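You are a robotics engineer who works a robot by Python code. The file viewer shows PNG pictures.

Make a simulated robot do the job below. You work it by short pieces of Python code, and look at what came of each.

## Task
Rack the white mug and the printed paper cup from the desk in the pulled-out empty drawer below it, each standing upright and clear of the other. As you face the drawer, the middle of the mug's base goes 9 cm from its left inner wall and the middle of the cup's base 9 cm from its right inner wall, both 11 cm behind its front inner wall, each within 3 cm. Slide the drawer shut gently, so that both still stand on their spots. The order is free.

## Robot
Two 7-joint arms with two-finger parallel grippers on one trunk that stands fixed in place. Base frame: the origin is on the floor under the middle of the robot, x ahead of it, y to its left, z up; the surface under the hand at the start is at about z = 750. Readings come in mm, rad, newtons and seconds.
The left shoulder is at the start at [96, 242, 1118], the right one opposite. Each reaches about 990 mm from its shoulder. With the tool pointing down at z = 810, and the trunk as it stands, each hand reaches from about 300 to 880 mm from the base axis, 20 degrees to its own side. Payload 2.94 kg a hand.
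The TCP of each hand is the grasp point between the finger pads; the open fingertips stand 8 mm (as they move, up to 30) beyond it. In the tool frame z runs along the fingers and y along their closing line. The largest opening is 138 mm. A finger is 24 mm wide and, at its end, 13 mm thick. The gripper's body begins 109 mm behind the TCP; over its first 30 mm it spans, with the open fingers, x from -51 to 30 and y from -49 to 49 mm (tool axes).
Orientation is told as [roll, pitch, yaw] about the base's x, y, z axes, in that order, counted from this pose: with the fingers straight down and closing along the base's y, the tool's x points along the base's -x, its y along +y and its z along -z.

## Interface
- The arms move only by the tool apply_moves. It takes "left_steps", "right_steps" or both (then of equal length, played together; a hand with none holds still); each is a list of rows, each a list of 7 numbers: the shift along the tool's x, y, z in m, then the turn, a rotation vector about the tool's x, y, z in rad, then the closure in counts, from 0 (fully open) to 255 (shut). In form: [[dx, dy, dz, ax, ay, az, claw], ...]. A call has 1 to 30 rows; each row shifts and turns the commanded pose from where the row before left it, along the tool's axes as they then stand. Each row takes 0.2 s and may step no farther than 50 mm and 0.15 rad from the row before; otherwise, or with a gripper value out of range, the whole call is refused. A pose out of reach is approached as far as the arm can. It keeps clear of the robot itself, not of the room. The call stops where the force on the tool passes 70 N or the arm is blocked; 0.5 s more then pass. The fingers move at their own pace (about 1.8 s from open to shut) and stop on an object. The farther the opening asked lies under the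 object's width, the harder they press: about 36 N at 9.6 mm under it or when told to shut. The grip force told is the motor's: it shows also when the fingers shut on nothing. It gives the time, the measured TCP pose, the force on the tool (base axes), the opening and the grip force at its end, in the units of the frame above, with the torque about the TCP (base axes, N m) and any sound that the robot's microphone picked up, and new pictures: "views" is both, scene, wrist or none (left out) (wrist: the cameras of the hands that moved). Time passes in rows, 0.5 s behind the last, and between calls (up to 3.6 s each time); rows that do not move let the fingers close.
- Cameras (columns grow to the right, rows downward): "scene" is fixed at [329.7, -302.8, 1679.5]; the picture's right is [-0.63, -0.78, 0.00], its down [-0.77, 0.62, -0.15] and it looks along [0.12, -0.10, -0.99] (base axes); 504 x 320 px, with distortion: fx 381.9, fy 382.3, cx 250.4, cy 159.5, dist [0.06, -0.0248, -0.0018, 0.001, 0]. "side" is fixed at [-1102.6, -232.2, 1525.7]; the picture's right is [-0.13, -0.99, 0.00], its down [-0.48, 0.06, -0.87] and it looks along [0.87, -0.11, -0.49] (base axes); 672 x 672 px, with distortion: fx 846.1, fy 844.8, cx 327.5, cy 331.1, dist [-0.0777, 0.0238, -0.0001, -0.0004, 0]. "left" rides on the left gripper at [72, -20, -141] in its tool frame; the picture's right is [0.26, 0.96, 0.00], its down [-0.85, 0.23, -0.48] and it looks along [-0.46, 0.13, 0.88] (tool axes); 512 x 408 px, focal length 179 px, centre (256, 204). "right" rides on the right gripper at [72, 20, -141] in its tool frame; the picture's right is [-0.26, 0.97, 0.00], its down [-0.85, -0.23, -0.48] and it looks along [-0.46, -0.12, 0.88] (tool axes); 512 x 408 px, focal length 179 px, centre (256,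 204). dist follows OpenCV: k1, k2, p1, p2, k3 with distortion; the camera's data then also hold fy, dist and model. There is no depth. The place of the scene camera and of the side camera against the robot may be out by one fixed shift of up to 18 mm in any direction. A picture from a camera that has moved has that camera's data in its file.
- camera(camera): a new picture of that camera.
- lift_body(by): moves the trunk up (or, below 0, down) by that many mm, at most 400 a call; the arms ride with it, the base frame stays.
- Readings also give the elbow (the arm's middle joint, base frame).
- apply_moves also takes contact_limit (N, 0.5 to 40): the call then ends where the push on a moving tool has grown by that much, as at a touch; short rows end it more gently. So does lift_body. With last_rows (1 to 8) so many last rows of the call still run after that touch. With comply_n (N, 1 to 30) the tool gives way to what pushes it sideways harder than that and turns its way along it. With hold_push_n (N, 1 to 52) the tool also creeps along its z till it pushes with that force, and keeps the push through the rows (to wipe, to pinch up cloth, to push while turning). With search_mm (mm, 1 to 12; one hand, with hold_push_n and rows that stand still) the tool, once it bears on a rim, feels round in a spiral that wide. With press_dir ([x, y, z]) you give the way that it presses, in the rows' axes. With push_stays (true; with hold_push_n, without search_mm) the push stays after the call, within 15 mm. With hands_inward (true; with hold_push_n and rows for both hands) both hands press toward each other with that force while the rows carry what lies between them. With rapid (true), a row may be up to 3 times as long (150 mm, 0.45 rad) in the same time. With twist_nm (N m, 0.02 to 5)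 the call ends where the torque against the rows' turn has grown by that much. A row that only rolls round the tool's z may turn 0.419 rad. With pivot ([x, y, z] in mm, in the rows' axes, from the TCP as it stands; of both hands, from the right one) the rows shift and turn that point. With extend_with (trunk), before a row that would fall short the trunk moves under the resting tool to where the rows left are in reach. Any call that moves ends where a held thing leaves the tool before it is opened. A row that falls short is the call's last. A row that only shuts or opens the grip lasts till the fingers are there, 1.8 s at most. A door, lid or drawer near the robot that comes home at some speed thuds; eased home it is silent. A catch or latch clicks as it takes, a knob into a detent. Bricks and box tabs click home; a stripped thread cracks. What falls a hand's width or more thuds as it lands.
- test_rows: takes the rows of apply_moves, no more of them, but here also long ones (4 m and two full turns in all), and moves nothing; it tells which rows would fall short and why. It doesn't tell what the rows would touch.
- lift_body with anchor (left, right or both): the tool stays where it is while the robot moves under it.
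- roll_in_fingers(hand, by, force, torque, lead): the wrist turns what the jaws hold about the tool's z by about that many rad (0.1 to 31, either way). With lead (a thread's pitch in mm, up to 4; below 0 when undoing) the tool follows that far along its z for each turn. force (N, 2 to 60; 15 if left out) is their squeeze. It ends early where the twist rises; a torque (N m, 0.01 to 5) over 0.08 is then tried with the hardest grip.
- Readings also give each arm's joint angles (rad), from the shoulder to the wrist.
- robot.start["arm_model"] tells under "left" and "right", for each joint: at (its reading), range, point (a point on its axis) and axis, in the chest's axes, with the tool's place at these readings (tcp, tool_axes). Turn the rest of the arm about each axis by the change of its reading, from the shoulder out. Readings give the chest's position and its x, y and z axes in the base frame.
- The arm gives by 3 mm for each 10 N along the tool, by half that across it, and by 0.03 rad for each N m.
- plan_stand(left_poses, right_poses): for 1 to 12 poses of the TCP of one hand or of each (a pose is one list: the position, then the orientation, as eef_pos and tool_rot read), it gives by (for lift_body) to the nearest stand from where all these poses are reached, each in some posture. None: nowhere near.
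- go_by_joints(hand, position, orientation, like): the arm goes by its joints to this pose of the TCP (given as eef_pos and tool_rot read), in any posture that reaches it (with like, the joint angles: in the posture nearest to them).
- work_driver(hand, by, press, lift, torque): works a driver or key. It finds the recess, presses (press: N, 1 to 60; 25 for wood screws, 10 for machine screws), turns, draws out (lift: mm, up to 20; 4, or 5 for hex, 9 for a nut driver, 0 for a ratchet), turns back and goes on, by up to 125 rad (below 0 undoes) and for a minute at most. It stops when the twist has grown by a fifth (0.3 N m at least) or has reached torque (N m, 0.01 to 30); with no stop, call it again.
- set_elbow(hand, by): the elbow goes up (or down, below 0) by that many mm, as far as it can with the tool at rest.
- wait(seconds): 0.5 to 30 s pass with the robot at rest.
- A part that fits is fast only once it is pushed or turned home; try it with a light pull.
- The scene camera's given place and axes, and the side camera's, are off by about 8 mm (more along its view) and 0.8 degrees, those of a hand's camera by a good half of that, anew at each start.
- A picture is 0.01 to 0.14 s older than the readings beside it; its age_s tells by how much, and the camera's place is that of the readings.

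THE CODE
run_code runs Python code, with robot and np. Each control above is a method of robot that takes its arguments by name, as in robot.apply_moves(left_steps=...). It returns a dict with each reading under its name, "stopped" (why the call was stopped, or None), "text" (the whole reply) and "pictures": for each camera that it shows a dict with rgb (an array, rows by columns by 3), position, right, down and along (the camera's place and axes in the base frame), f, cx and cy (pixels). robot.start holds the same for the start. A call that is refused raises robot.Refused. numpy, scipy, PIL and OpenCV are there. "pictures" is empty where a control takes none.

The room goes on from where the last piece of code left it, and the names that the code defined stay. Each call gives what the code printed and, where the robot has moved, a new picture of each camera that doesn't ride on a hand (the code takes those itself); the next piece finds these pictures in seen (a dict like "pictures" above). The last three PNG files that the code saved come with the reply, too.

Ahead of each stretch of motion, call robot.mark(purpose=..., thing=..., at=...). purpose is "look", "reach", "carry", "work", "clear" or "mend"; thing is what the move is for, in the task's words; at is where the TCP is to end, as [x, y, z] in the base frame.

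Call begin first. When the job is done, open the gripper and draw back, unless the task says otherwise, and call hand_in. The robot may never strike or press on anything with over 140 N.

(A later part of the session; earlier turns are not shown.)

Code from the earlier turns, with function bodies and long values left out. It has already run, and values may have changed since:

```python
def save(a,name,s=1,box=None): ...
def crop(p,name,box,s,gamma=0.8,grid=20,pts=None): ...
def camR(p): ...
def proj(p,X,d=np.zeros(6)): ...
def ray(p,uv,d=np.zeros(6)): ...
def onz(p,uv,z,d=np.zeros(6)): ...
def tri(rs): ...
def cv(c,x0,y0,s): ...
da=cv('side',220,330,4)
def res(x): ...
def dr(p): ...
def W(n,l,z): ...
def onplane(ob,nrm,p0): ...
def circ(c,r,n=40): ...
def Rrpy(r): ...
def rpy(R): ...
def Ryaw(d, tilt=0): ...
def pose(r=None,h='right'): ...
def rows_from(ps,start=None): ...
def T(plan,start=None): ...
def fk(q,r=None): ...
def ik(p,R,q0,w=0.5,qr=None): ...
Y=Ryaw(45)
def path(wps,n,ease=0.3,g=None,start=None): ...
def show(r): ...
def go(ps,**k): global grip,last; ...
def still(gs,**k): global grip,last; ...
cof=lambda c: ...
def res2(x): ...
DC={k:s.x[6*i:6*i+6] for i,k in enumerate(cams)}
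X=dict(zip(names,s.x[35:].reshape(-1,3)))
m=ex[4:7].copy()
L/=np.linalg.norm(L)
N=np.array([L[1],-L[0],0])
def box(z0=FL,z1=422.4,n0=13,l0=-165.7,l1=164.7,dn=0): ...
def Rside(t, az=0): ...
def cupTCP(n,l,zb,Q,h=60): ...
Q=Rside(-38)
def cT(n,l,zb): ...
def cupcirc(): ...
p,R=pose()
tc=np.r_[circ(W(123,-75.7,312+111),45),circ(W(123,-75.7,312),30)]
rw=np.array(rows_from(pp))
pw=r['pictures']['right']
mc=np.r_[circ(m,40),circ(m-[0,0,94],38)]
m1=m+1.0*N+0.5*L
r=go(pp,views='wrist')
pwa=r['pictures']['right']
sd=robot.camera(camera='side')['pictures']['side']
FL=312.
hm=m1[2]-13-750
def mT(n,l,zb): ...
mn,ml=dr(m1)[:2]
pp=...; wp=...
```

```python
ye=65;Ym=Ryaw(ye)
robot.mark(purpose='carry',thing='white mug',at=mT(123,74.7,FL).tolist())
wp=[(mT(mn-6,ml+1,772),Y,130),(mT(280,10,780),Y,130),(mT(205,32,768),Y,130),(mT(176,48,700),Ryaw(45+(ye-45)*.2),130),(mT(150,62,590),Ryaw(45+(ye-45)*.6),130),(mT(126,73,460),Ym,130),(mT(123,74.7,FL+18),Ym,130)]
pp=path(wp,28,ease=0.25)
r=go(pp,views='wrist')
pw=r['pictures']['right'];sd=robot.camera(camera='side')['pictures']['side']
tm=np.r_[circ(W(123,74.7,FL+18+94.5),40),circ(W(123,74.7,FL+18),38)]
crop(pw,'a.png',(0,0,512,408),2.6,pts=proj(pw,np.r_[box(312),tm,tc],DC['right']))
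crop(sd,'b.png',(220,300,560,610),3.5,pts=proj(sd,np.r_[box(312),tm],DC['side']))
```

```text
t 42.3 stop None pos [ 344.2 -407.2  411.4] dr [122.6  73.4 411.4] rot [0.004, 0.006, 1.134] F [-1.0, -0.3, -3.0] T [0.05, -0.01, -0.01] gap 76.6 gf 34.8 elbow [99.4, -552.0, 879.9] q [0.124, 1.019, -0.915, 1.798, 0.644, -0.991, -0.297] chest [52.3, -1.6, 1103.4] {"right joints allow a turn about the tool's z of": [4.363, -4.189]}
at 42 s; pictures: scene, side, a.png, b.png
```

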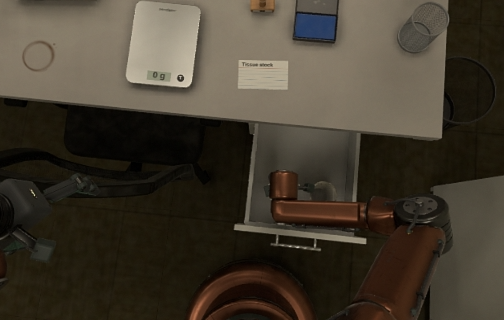

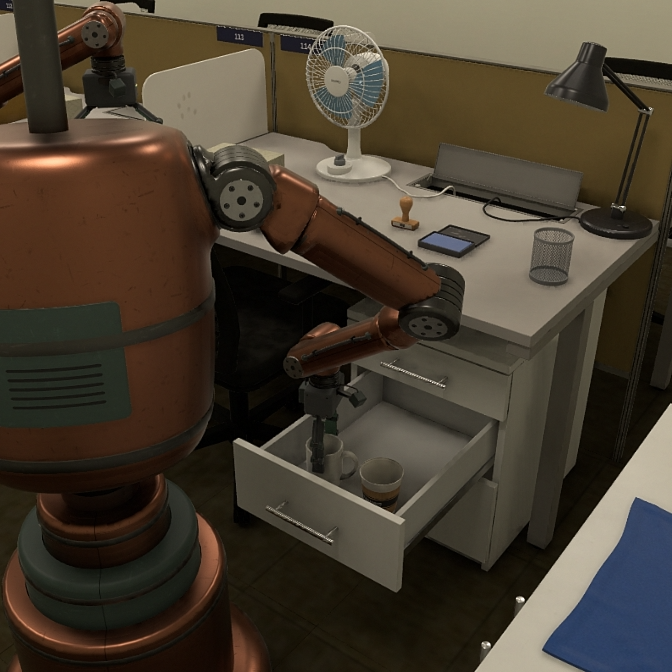

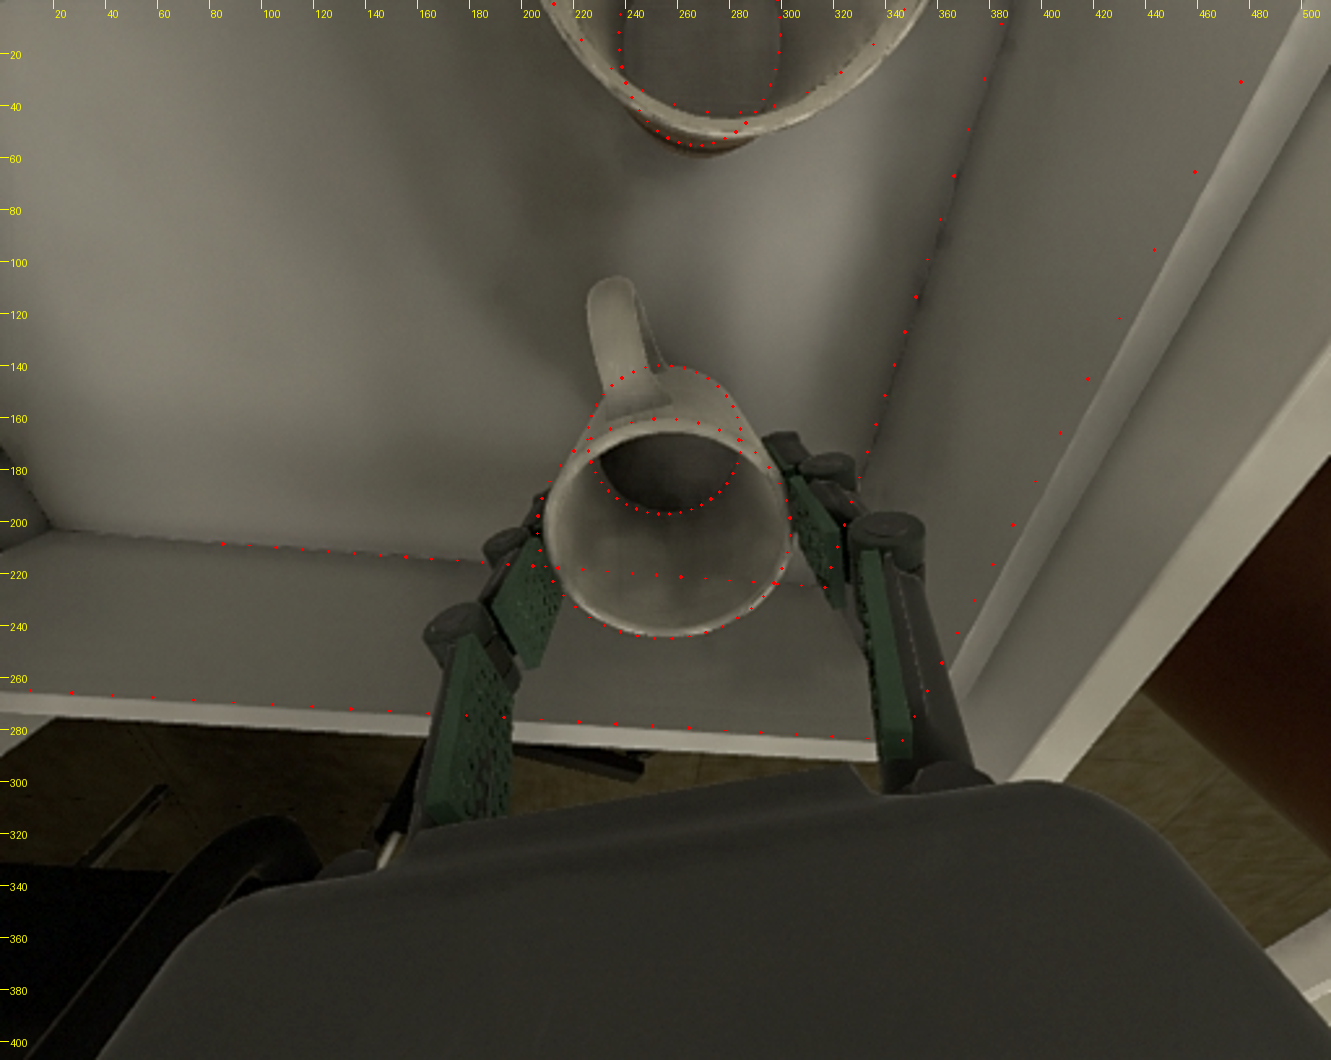

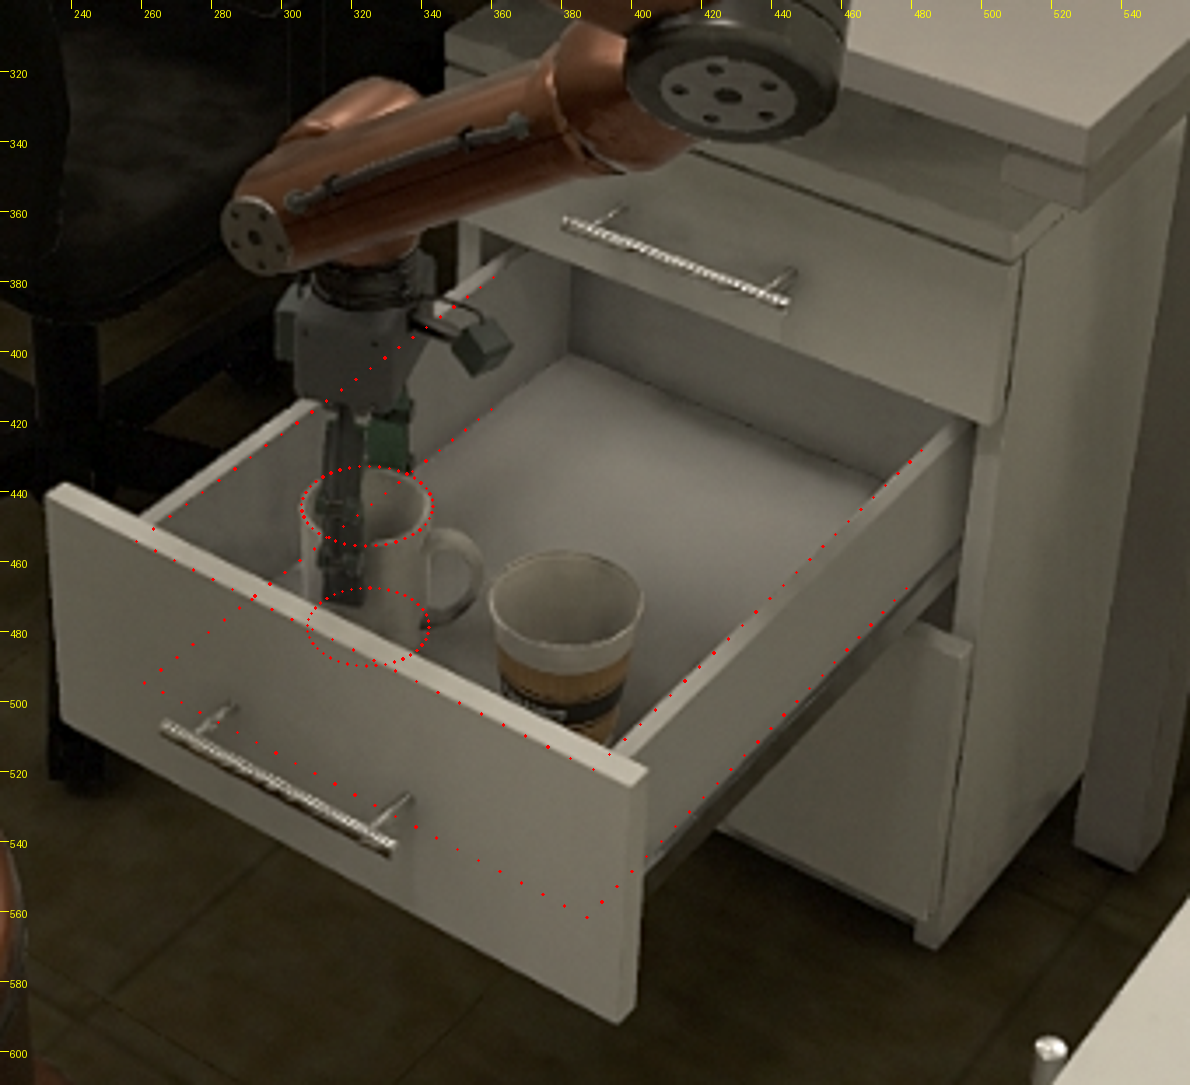

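```python
zs=[326,321.5,318,315.5,313.5,312,310.5,309,307.5,306]
r=go([(mT(122.5,75.3,z),Ym,130) for z in zs],contact_limit=4.0)
print(pose()[0][2]-hm)
def tipT(n,l,z,Q): return W(n,l,z)-29*Q[:,2]
p,R=pose()
for yw in (45,90,135,-45):
  for t0,l0 in ((20,0),(28,0),(28,-50)):
    Q0=Ryaw(yw,t0);Q1=Ryaw(yw,40);Q2=Ryaw(yw,55)
    cl_=[(p+[0,0,75],Ym,60),(W(80,55,520),Ym,150),(tipT(-45,l0,490,Q0),Q0,255),(tipT(-45,l0,420,Q0),Q0,255),(tipT(120,l0,420,Q1),Q1,255),(tipT(280,l0,420,Q2),Q2,255),(tipT(375,l0,420,Q2),Q2,255),(tipT(230,l0,480,Q2),Q2,0)]
    print(yw,t0,l0,T(cl_))
```

```text
t 44.7 stop stopped in row 10 (right hand): the force on the tool changed by as much as was asked; the commanded pose now lies on the row's line, as far along as the tool got pos [ 344.7 -406.8  392.8] dr [122.6  74.1 392.8] rot [-0.005, -0.002, 1.139] F [0.1, 0.1, -1.5] T [0.0, 0.05, 0.01] gap 76.6 gf 35.3 elbow [97.4, -547.3, 869.4] q [0.127, 0.984, -0.929, 1.74, 0.621, -0.955, -0.314] chest [52.1, -1.4, 1103.4] {"right joints allow a turn about the tool's z of": [4.363, -4.363], 'stopped in row 10 (right hand)': "the force on the tool changed by as much as was asked; the commanded pose now lies on the row's line, as far along as the tool got"}
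311.0414127922356
45 20 0 every row is in reach
45 28 0 every row is in reach
45 28 -50 every row is in reach
90 20 0 every row is in reach
90 28 0 every row is in reach
90 28 -50 every row is in reach
135 20 0 every row is in reach
135 28 0 every row is in reach
135 28 -50 every row is in reach
-45 20 0 every row is in reach
-45 28 0 every row is in reach
-45 28 -50 every row is in reach
at 45 s; pictures: scene, side
```

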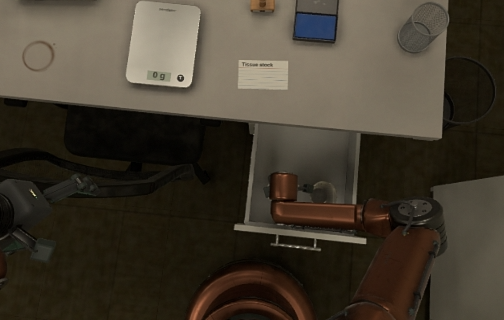

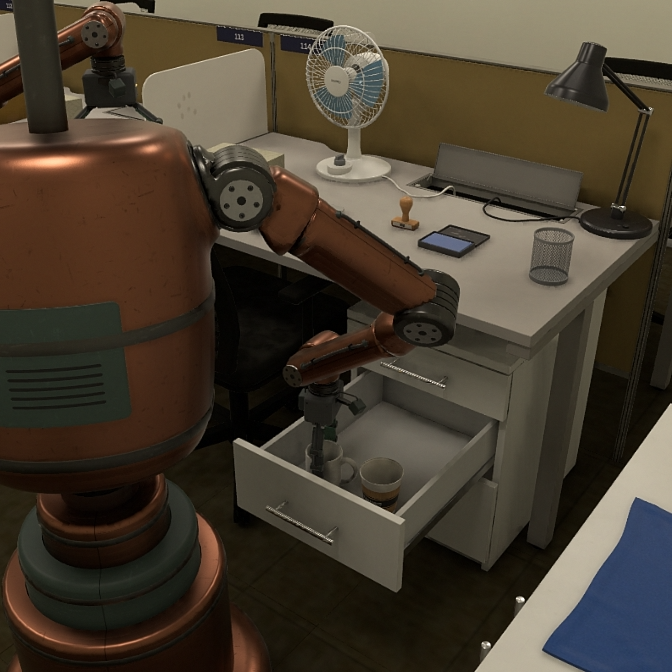

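```python
p,R=pose()
robot.mark(purpose='clear',thing='white mug',at=W(115,70,505).tolist())
pp=[(p,R,g) for g in (112,90,68)]
grip=68
pp+=path([(p+[0,0,55],Ym,62),(W(115,70,505),Ryaw(70),62)],7,ease=0.4)
r=go(pp,views='wrist')
pw=r['pictures']['right'];sd=robot.camera(camera='side')['pictures']['side']
FL=310.5
tm=np.r_[circ(W(123,74.7,FL+94.5),40),circ(W(123,74.7,FL),38)];tc=np.r_[circ(W(123,-75.7,FL+111),45),circ(W(123,-75.7,FL),30)]
crop(pw,'a.png',(100,0,440,300),3.6,pts=proj(pw,np.r_[box(FL),tm,tc],DC['right']))
crop(sd,'b.png',(220,340,530,610),4,pts=proj(sd,np.r_[box(FL),tm[:40],tc[:40]],DC['side']))
for nm,ob,l_ in (('upper LL',da(509,124),207.8),('upper LR',da(1131,367),-208.5),('upper UR',da(1153,182),-208.5),('lower UR',da(1095,631),-208.5),('hdl',da(643,134),85),('hdl',da(901,229),-84)): print(nm,dr(onplane(ob,L,W(0,l_,0))))
print(dr(X['A']),dr(X['C']),dr(X['hL']),dr(X['hR']))
```

```text
t 47.6 stop None pos [ 337.1 -403.9  506.1] dr [115.2  70.8 506.1] rot [0.002, 0.0, 1.224] F [0.4, 0.1, 0.0] T [0.03, -0.03, -0.01] gap 104.5 gf 0.0 elbow [95.7, -592.3, 945.6] q [0.091, 1.22, -0.859, 2.105, 0.7, -1.087, -0.278] chest [52.0, -1.5, 1103.4] {"right joints allow a turn about the tool's z of": [4.538, -3.665]}
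upper LL [382.209 207.8   456.908]
upper LR [ 381.221 -208.5    458.728]
upper UR [ 380.347 -208.5    577.133]
lower UR [ 377.064 -208.5    278.348]
hdl [342.795  85.    515.251]
hdl [342.037 -84.    518.616]
[-17.418 208.806 455.195] [ -16.653 -208.694  455.255] [-56.327  85.948 368.54 ] [-57.231 -83.475 368.607]
at 48 s; pictures: scene, side, a.png, b.png
```

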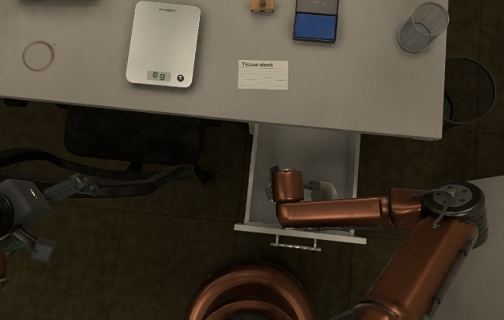

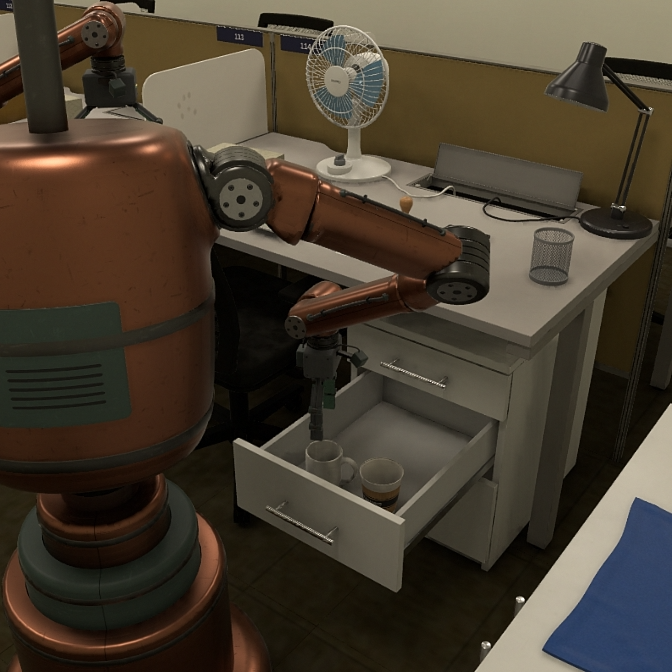

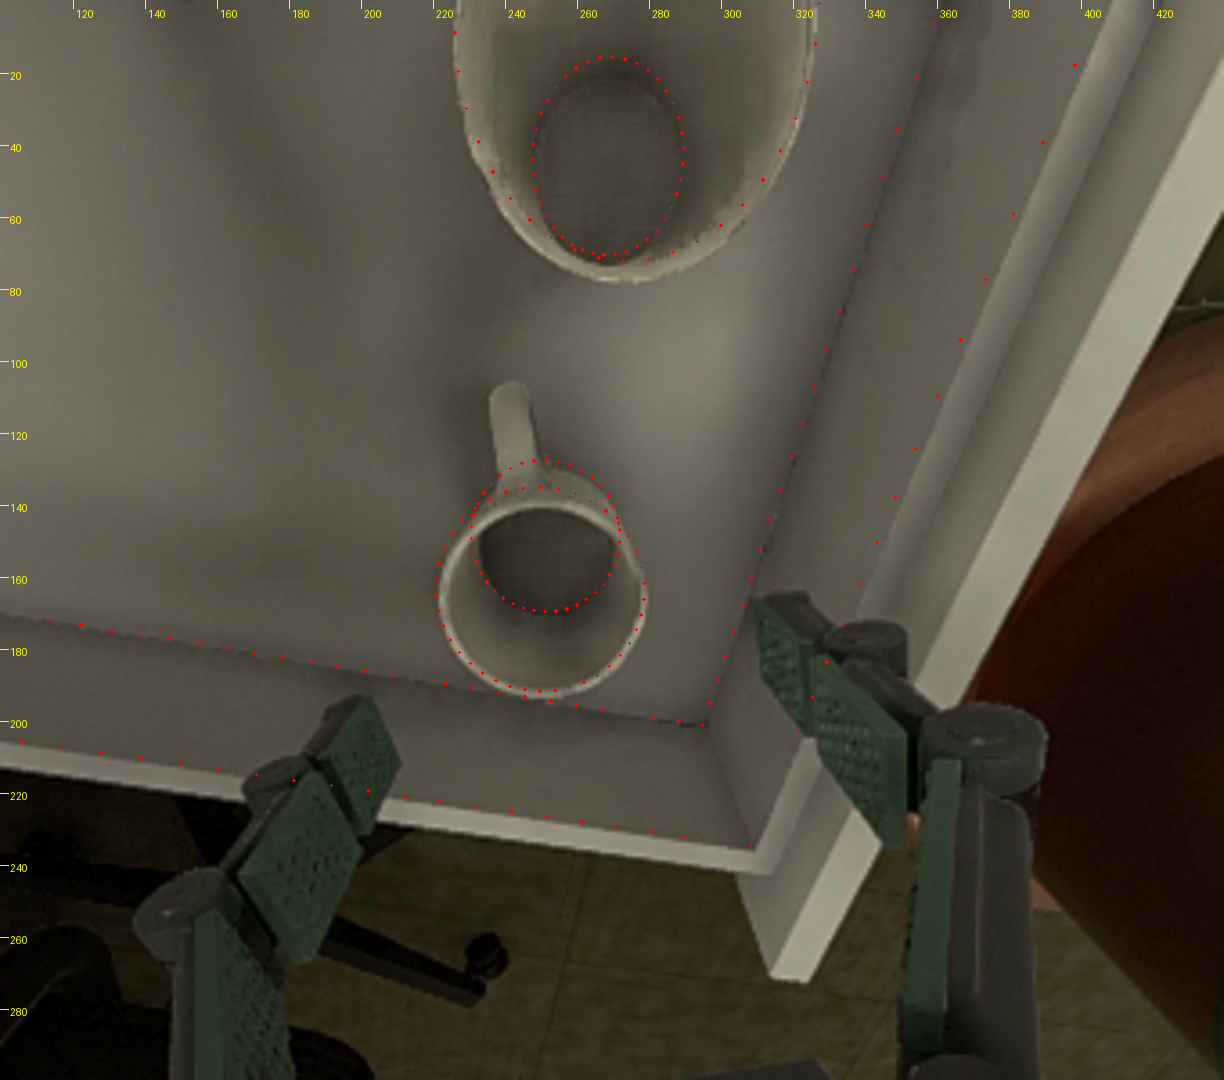

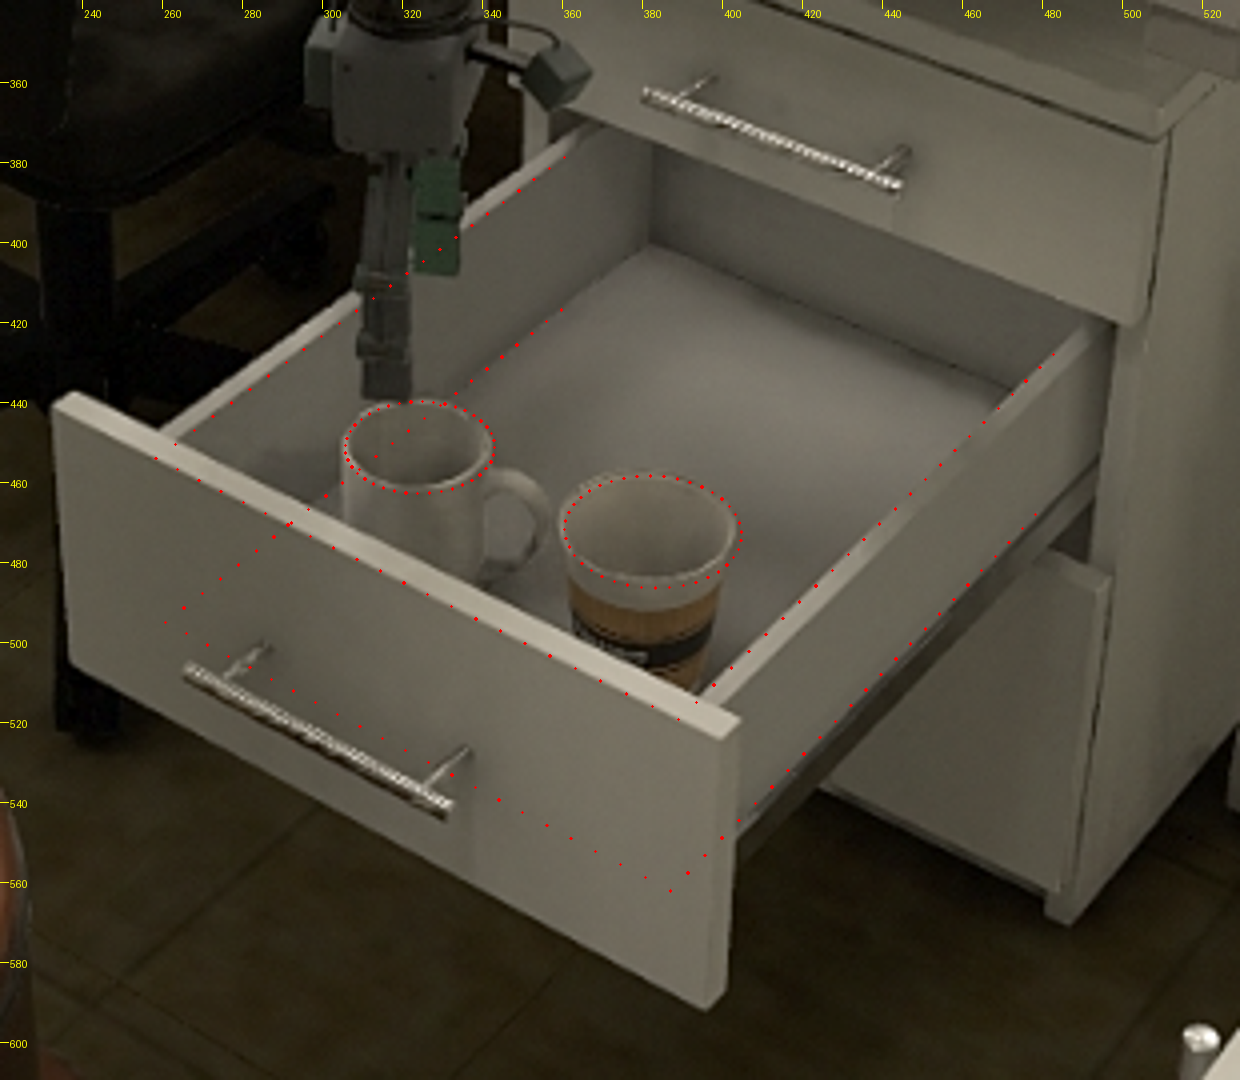

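```python
Q0=Ryaw(135,24)
robot.mark(purpose='reach',thing='drawer',at=tipT(-42,0,415,Q0).tolist())
Qa=Ryaw(100,10);Qb=Ryaw(120,19)
pp=path([(tipT(15,30,488,Qa),Qa,160),(tipT(-42,6,470,Qb),Qb,225),(tipT(-42,0,415,Q0),Q0,255)],15,ease=0.25)
rw=np.array(rows_from(pp));print(np.linalg.norm(rw[:,3:6],axis=1).max());print(np.array([dr(a+29*B[:,2]) for a,B,_ in pp]).round(0))
t=T(pp);print(t);assert t.startswith('every')
r=go(pp,views='wrist')
pw=r['pictures']['right'];sd=robot.camera(camera='side')['pictures']['side'];sc=robot.camera(camera='scene')['pictures']['scene']
crop(pw,'a.png',(0,0,512,408),2.2,pts=proj(pw,np.r_[tm,tc],DC['right']))
crop(sd,'b.png',(160,300,530,610),3.4)
crop(sc,'c.png',(225,110,385,260),6,pts=proj(sc,np.r_[box(FL),tm[:40],tc[:40]],DC['scene']))
```

```text
0.11149668617671728
[[113.  70. 478.]
 [104.  66. 480.]
 [ 89.  60. 483.]
 [ 71.  53. 486.]
 [ 54.  45. 487.]
 [ 36.  38. 488.]
 [ 19.  31. 488.]
 [ -1.  24. 487.]
 [-22.  16. 482.]
 [-38.   9. 475.]
 [-42.   5. 466.]
 [-43.   2. 450.]
 [-42.   0. 431.]
 [-42.   0. 418.]
 [-42.   0. 415.]]
every row is in reach
t 51.7 stop None pos [ 166.8 -334.8  440.8] dr [-54.   -0.9 440.8] rot [-0.005, 0.417, 2.348] F [0.1, -0.2, -0.2] T [-0.03, 0.0, 0.01] gap 0.0 gf 28.8 elbow [16.8, -543.9, 872.9] q [-0.082, 0.979, -1.403, 1.995, -0.421, -1.3, -0.709] chest [52.0, -1.4, 1103.4] {"right joints allow a turn about the tool's z of": [4.189, -3.142]}
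at 52 s; pictures: scene, side, a.png, b.png, c.png
```

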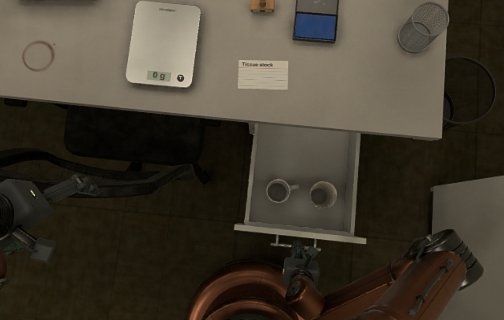

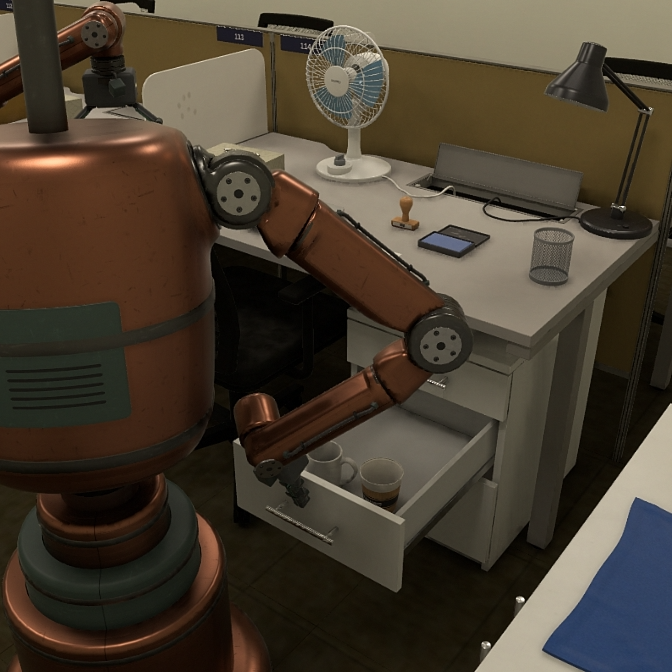

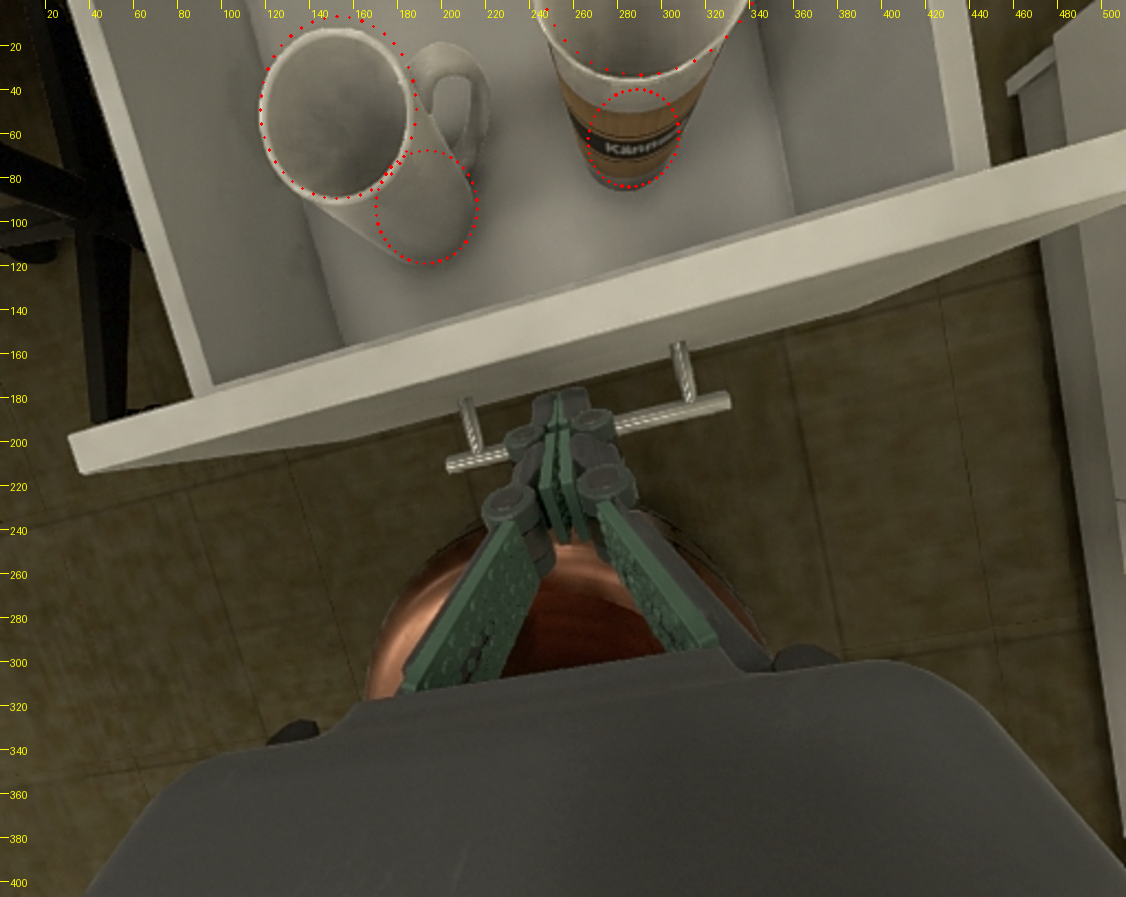

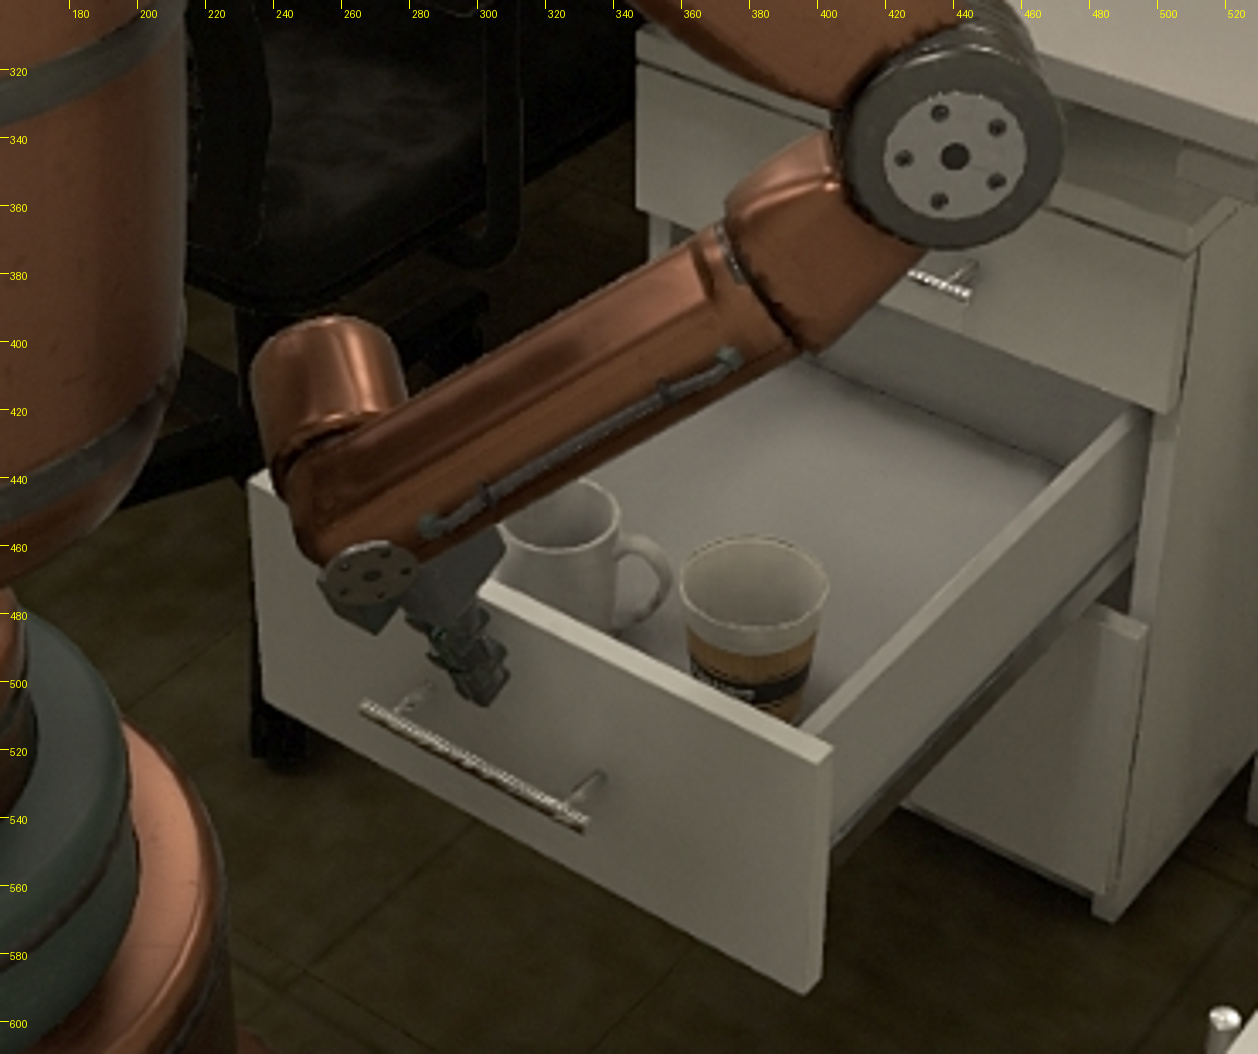

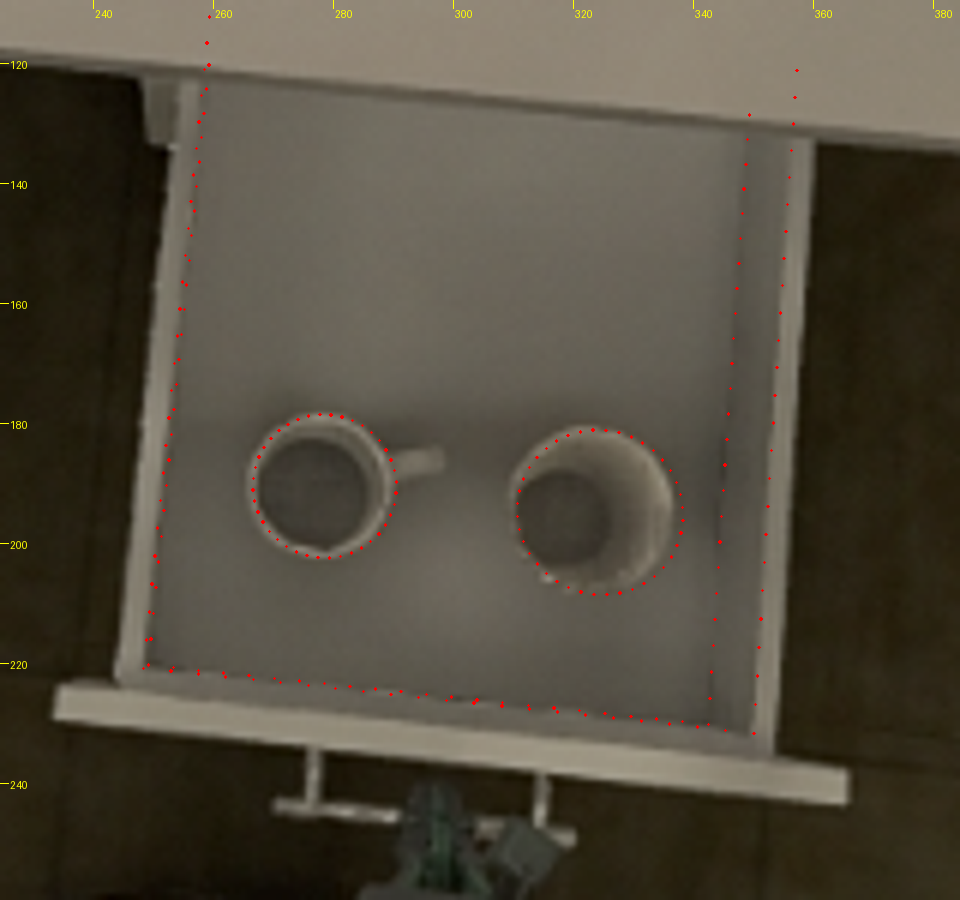

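```python
def edgeT(n,Qx,z=419.): return W(n,0,z)-Qx@np.array([12,0,29.])
def tiltn(n): return float(np.interp(n,[-20,270,340],[24,49,52]))
robot.mark(purpose='work',thing='drawer',at=edgeT(381,Ryaw(135,52)).tolist())
p,R=pose();n0=dr(p+R@[12,0,29.])[0]
st=np.array([3,4,4,4,4,5,7,9,11,13]+[14]*13+[13,11,9,7,5,3,1.5]);ns=n0+np.cumsum(st);print(n0,ns[-1],len(ns))
pp=[(edgeT(n,Ryaw(135,tiltn(n))),Ryaw(135,tiltn(n)),255) for n in ns]
t=T(pp);print(t);assert t.startswith('every')
r=go(pp,views='wrist')
p,R=pose();n1=dr(p+R@[12,0,29.])[0];dn=n1+17;print(n1,dr(np.array(r['right_elbow'])))
pw=r['pictures']['right'];sd=robot.camera(camera='side')['pictures']['side']
pan=np.array([X[k] for k in ('A','B','C','D','hL','hR')])
crop(pw,'a.png',(0,0,512,408),2.4,pts=proj(pw,np.r_[tm[:40],tc[:40],pan]+dn*N,DC['right']))
crop(sd,'b.png',(260,300,530,560),4.4,pts=proj(sd,np.r_[tm[:40],tc[:40],pan]+dn*N,DC['side']))
```

```text
-31.29895816524378 264.2010418347562 30
every row is in reach
t 58.0 stop None pos [ 369.7 -535.2  429.2] dr [231.2   1.  429.2] rot [0.004, 0.846, 2.359] F [-2.5, 2.5, -0.1] T [0.03, 0.03, -0.02] gap 0.0 gf 29.7 elbow [87.4, -551.4, 875.5] q [0.122, 1.025, -1.262, 1.524, -0.492, -1.105, -0.618] chest [52.0, -1.4, 1103.3] {"right joints allow a turn about the tool's z of": [5.061, -3.142]}
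260.82461662449634 [  43.142 -210.161  875.5  ]
at 58 s; pictures: scene, side, a.png, b.png
```

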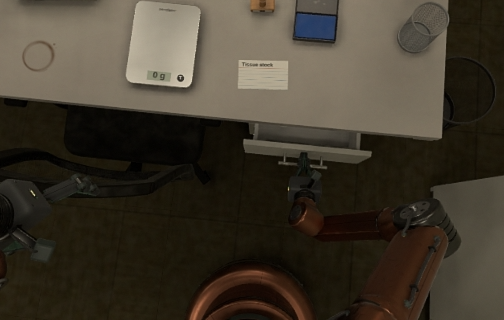

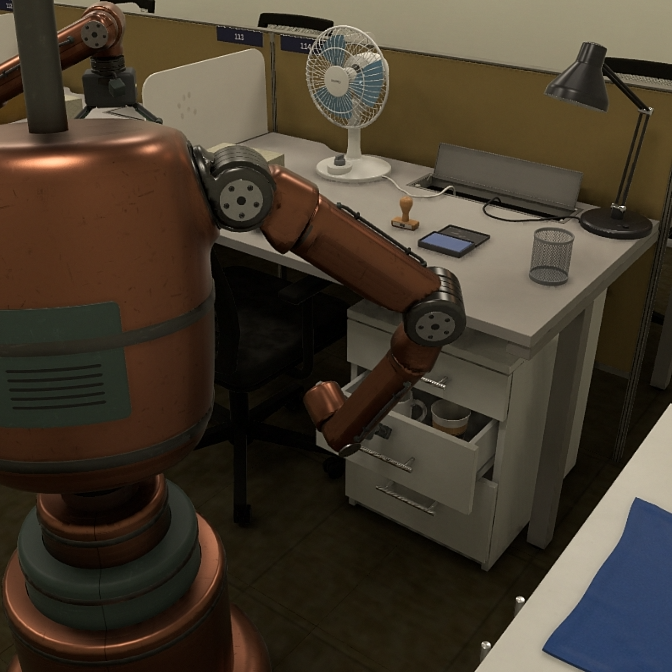

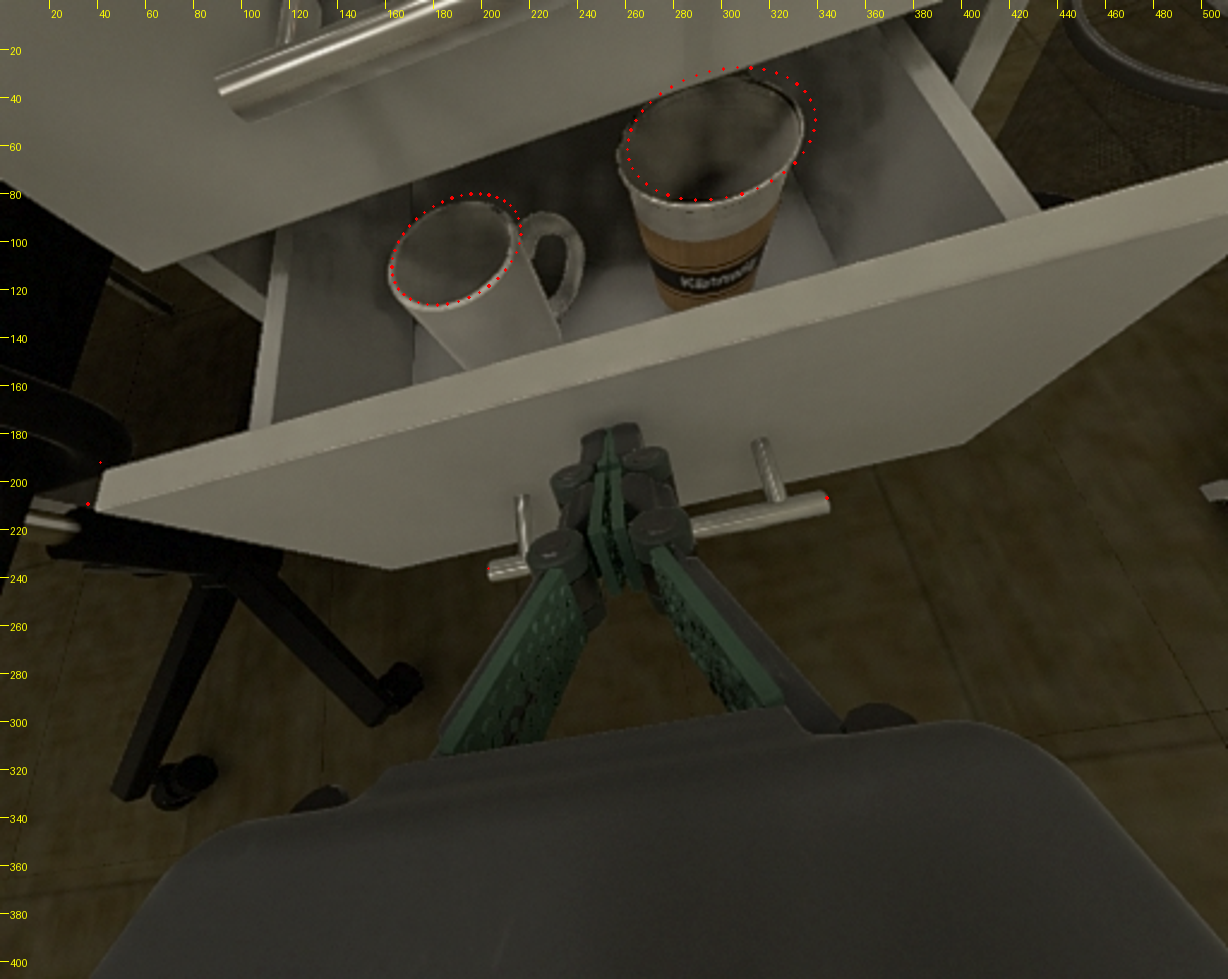

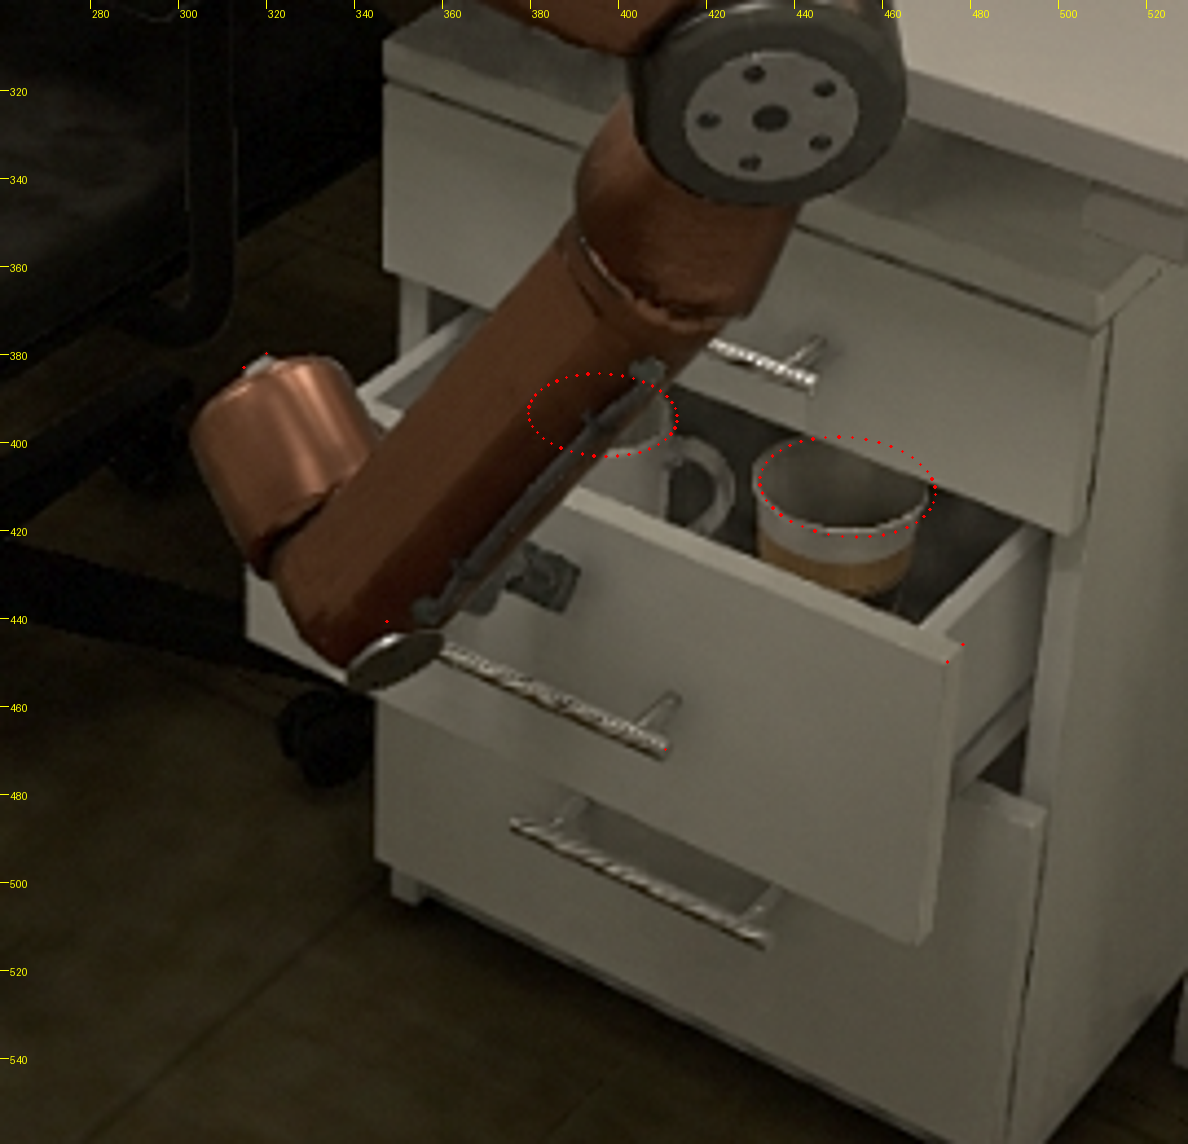

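```python
ns=n1+np.cumsum([3]+[5]*21+[4,3,3,2.5,2.5,2.5,2.5,2.5]);print(ns[-9:])
pp=[(edgeT(n,Ryaw(135,tiltn(n))),Ryaw(135,tiltn(n)),255) for n in ns]
r=go(pp,contact_limit=10.0,views='wrist');print(r['text'])
p,R=pose();n2=dr(p+R@[12,0,29.])[0];dn=n2+17;print(n2)
pw=r['pictures']['right'];sd=robot.camera(camera='side')['pictures']['side']
crop(pw,'a.png',(0,0,512,408),2.4)
crop(sd,'b.png',(300,300,540,580),4.4)
```

```text
[368.825 372.825 375.825 378.825 381.325 383.825 386.325 388.825 391.325]
t 64.4 stop stopped in row 30 (right hand): the force on the tool changed by as much as was asked; the commanded pose now lies on the row's line, as far along as the tool got pos [ 455.6 -620.8  427.4] dr [352.4   1.3 427.4] rot [0.006, 0.91, 2.366] F [-2.3, 0.9, 0.1] T [0.04, -0.01, -0.04] gap 0.0 gf 29.8 elbow [130.0, -547.1, 880.1] q [0.25, 1.011, -1.246, 1.229, -0.48, -0.878, -0.581] chest [51.6, -0.6, 1103.1] {"right joints allow a turn about the tool's z of": [6.283, -3.142], 'heard': 'click', 'stopped in row 30 (right hand)': "the force on the tool changed by as much as was asked; the commanded pose now lies on the row's line, as far along as the tool got"}
time_s: 64.4
left_eef_pos: [552.9, -26.0, 1002.9]
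left_tool_rot: [0.0, 0.0, -0.002]
left_wrist_force: [-0.7, -0.1, 0.1]
left_ft_torque: [0.0, -0.03, 0.01]
left_finger_gap: 138.0
left_finger_force: 0.1
left_joint angles: [1.593, 0.518, -0.815, 1.815, 1.625, -2.009, 1.613]
left_elbow: [471.5, 290.6, 1113.2]
right_eef_pos: [455.6, -620.8, 427.4]
right_tool_rot: [0.006, 0.91, 2.366]
right_wrist_force: [-2.3, 0.9, 0.1]
right_ft_torque: [0.04, -0.01, -0.04]
right_finger_gap: 0.0
right_finger_force: 29.8
right_joint angles: [0.25, 1.011, -1.246, 1.229, -0.48, -0.878, -0.581]
right_elbow: [130.0, -547.1, 880.1]
right joints allow a turn about the tool's z of: [6.283, -3.142]
trunk travel left (down, up): [-274.0, 460.0]
chest position: [51.6, -0.6, 1103.1]
chest axes: [[0.9897, 0.0001, -0.1434], [-0.0001, 1.0, 0.0002], [0.1434, -0.0002, 0.9897]]
heard: click
stopped in row 30 (right hand): the force on the tool changed by as much as was asked; the commanded pose now lies on the row's line, as far along as the tool got
382.6873160110677
at 64 s; pictures: scene, side, a.png, b.png
```

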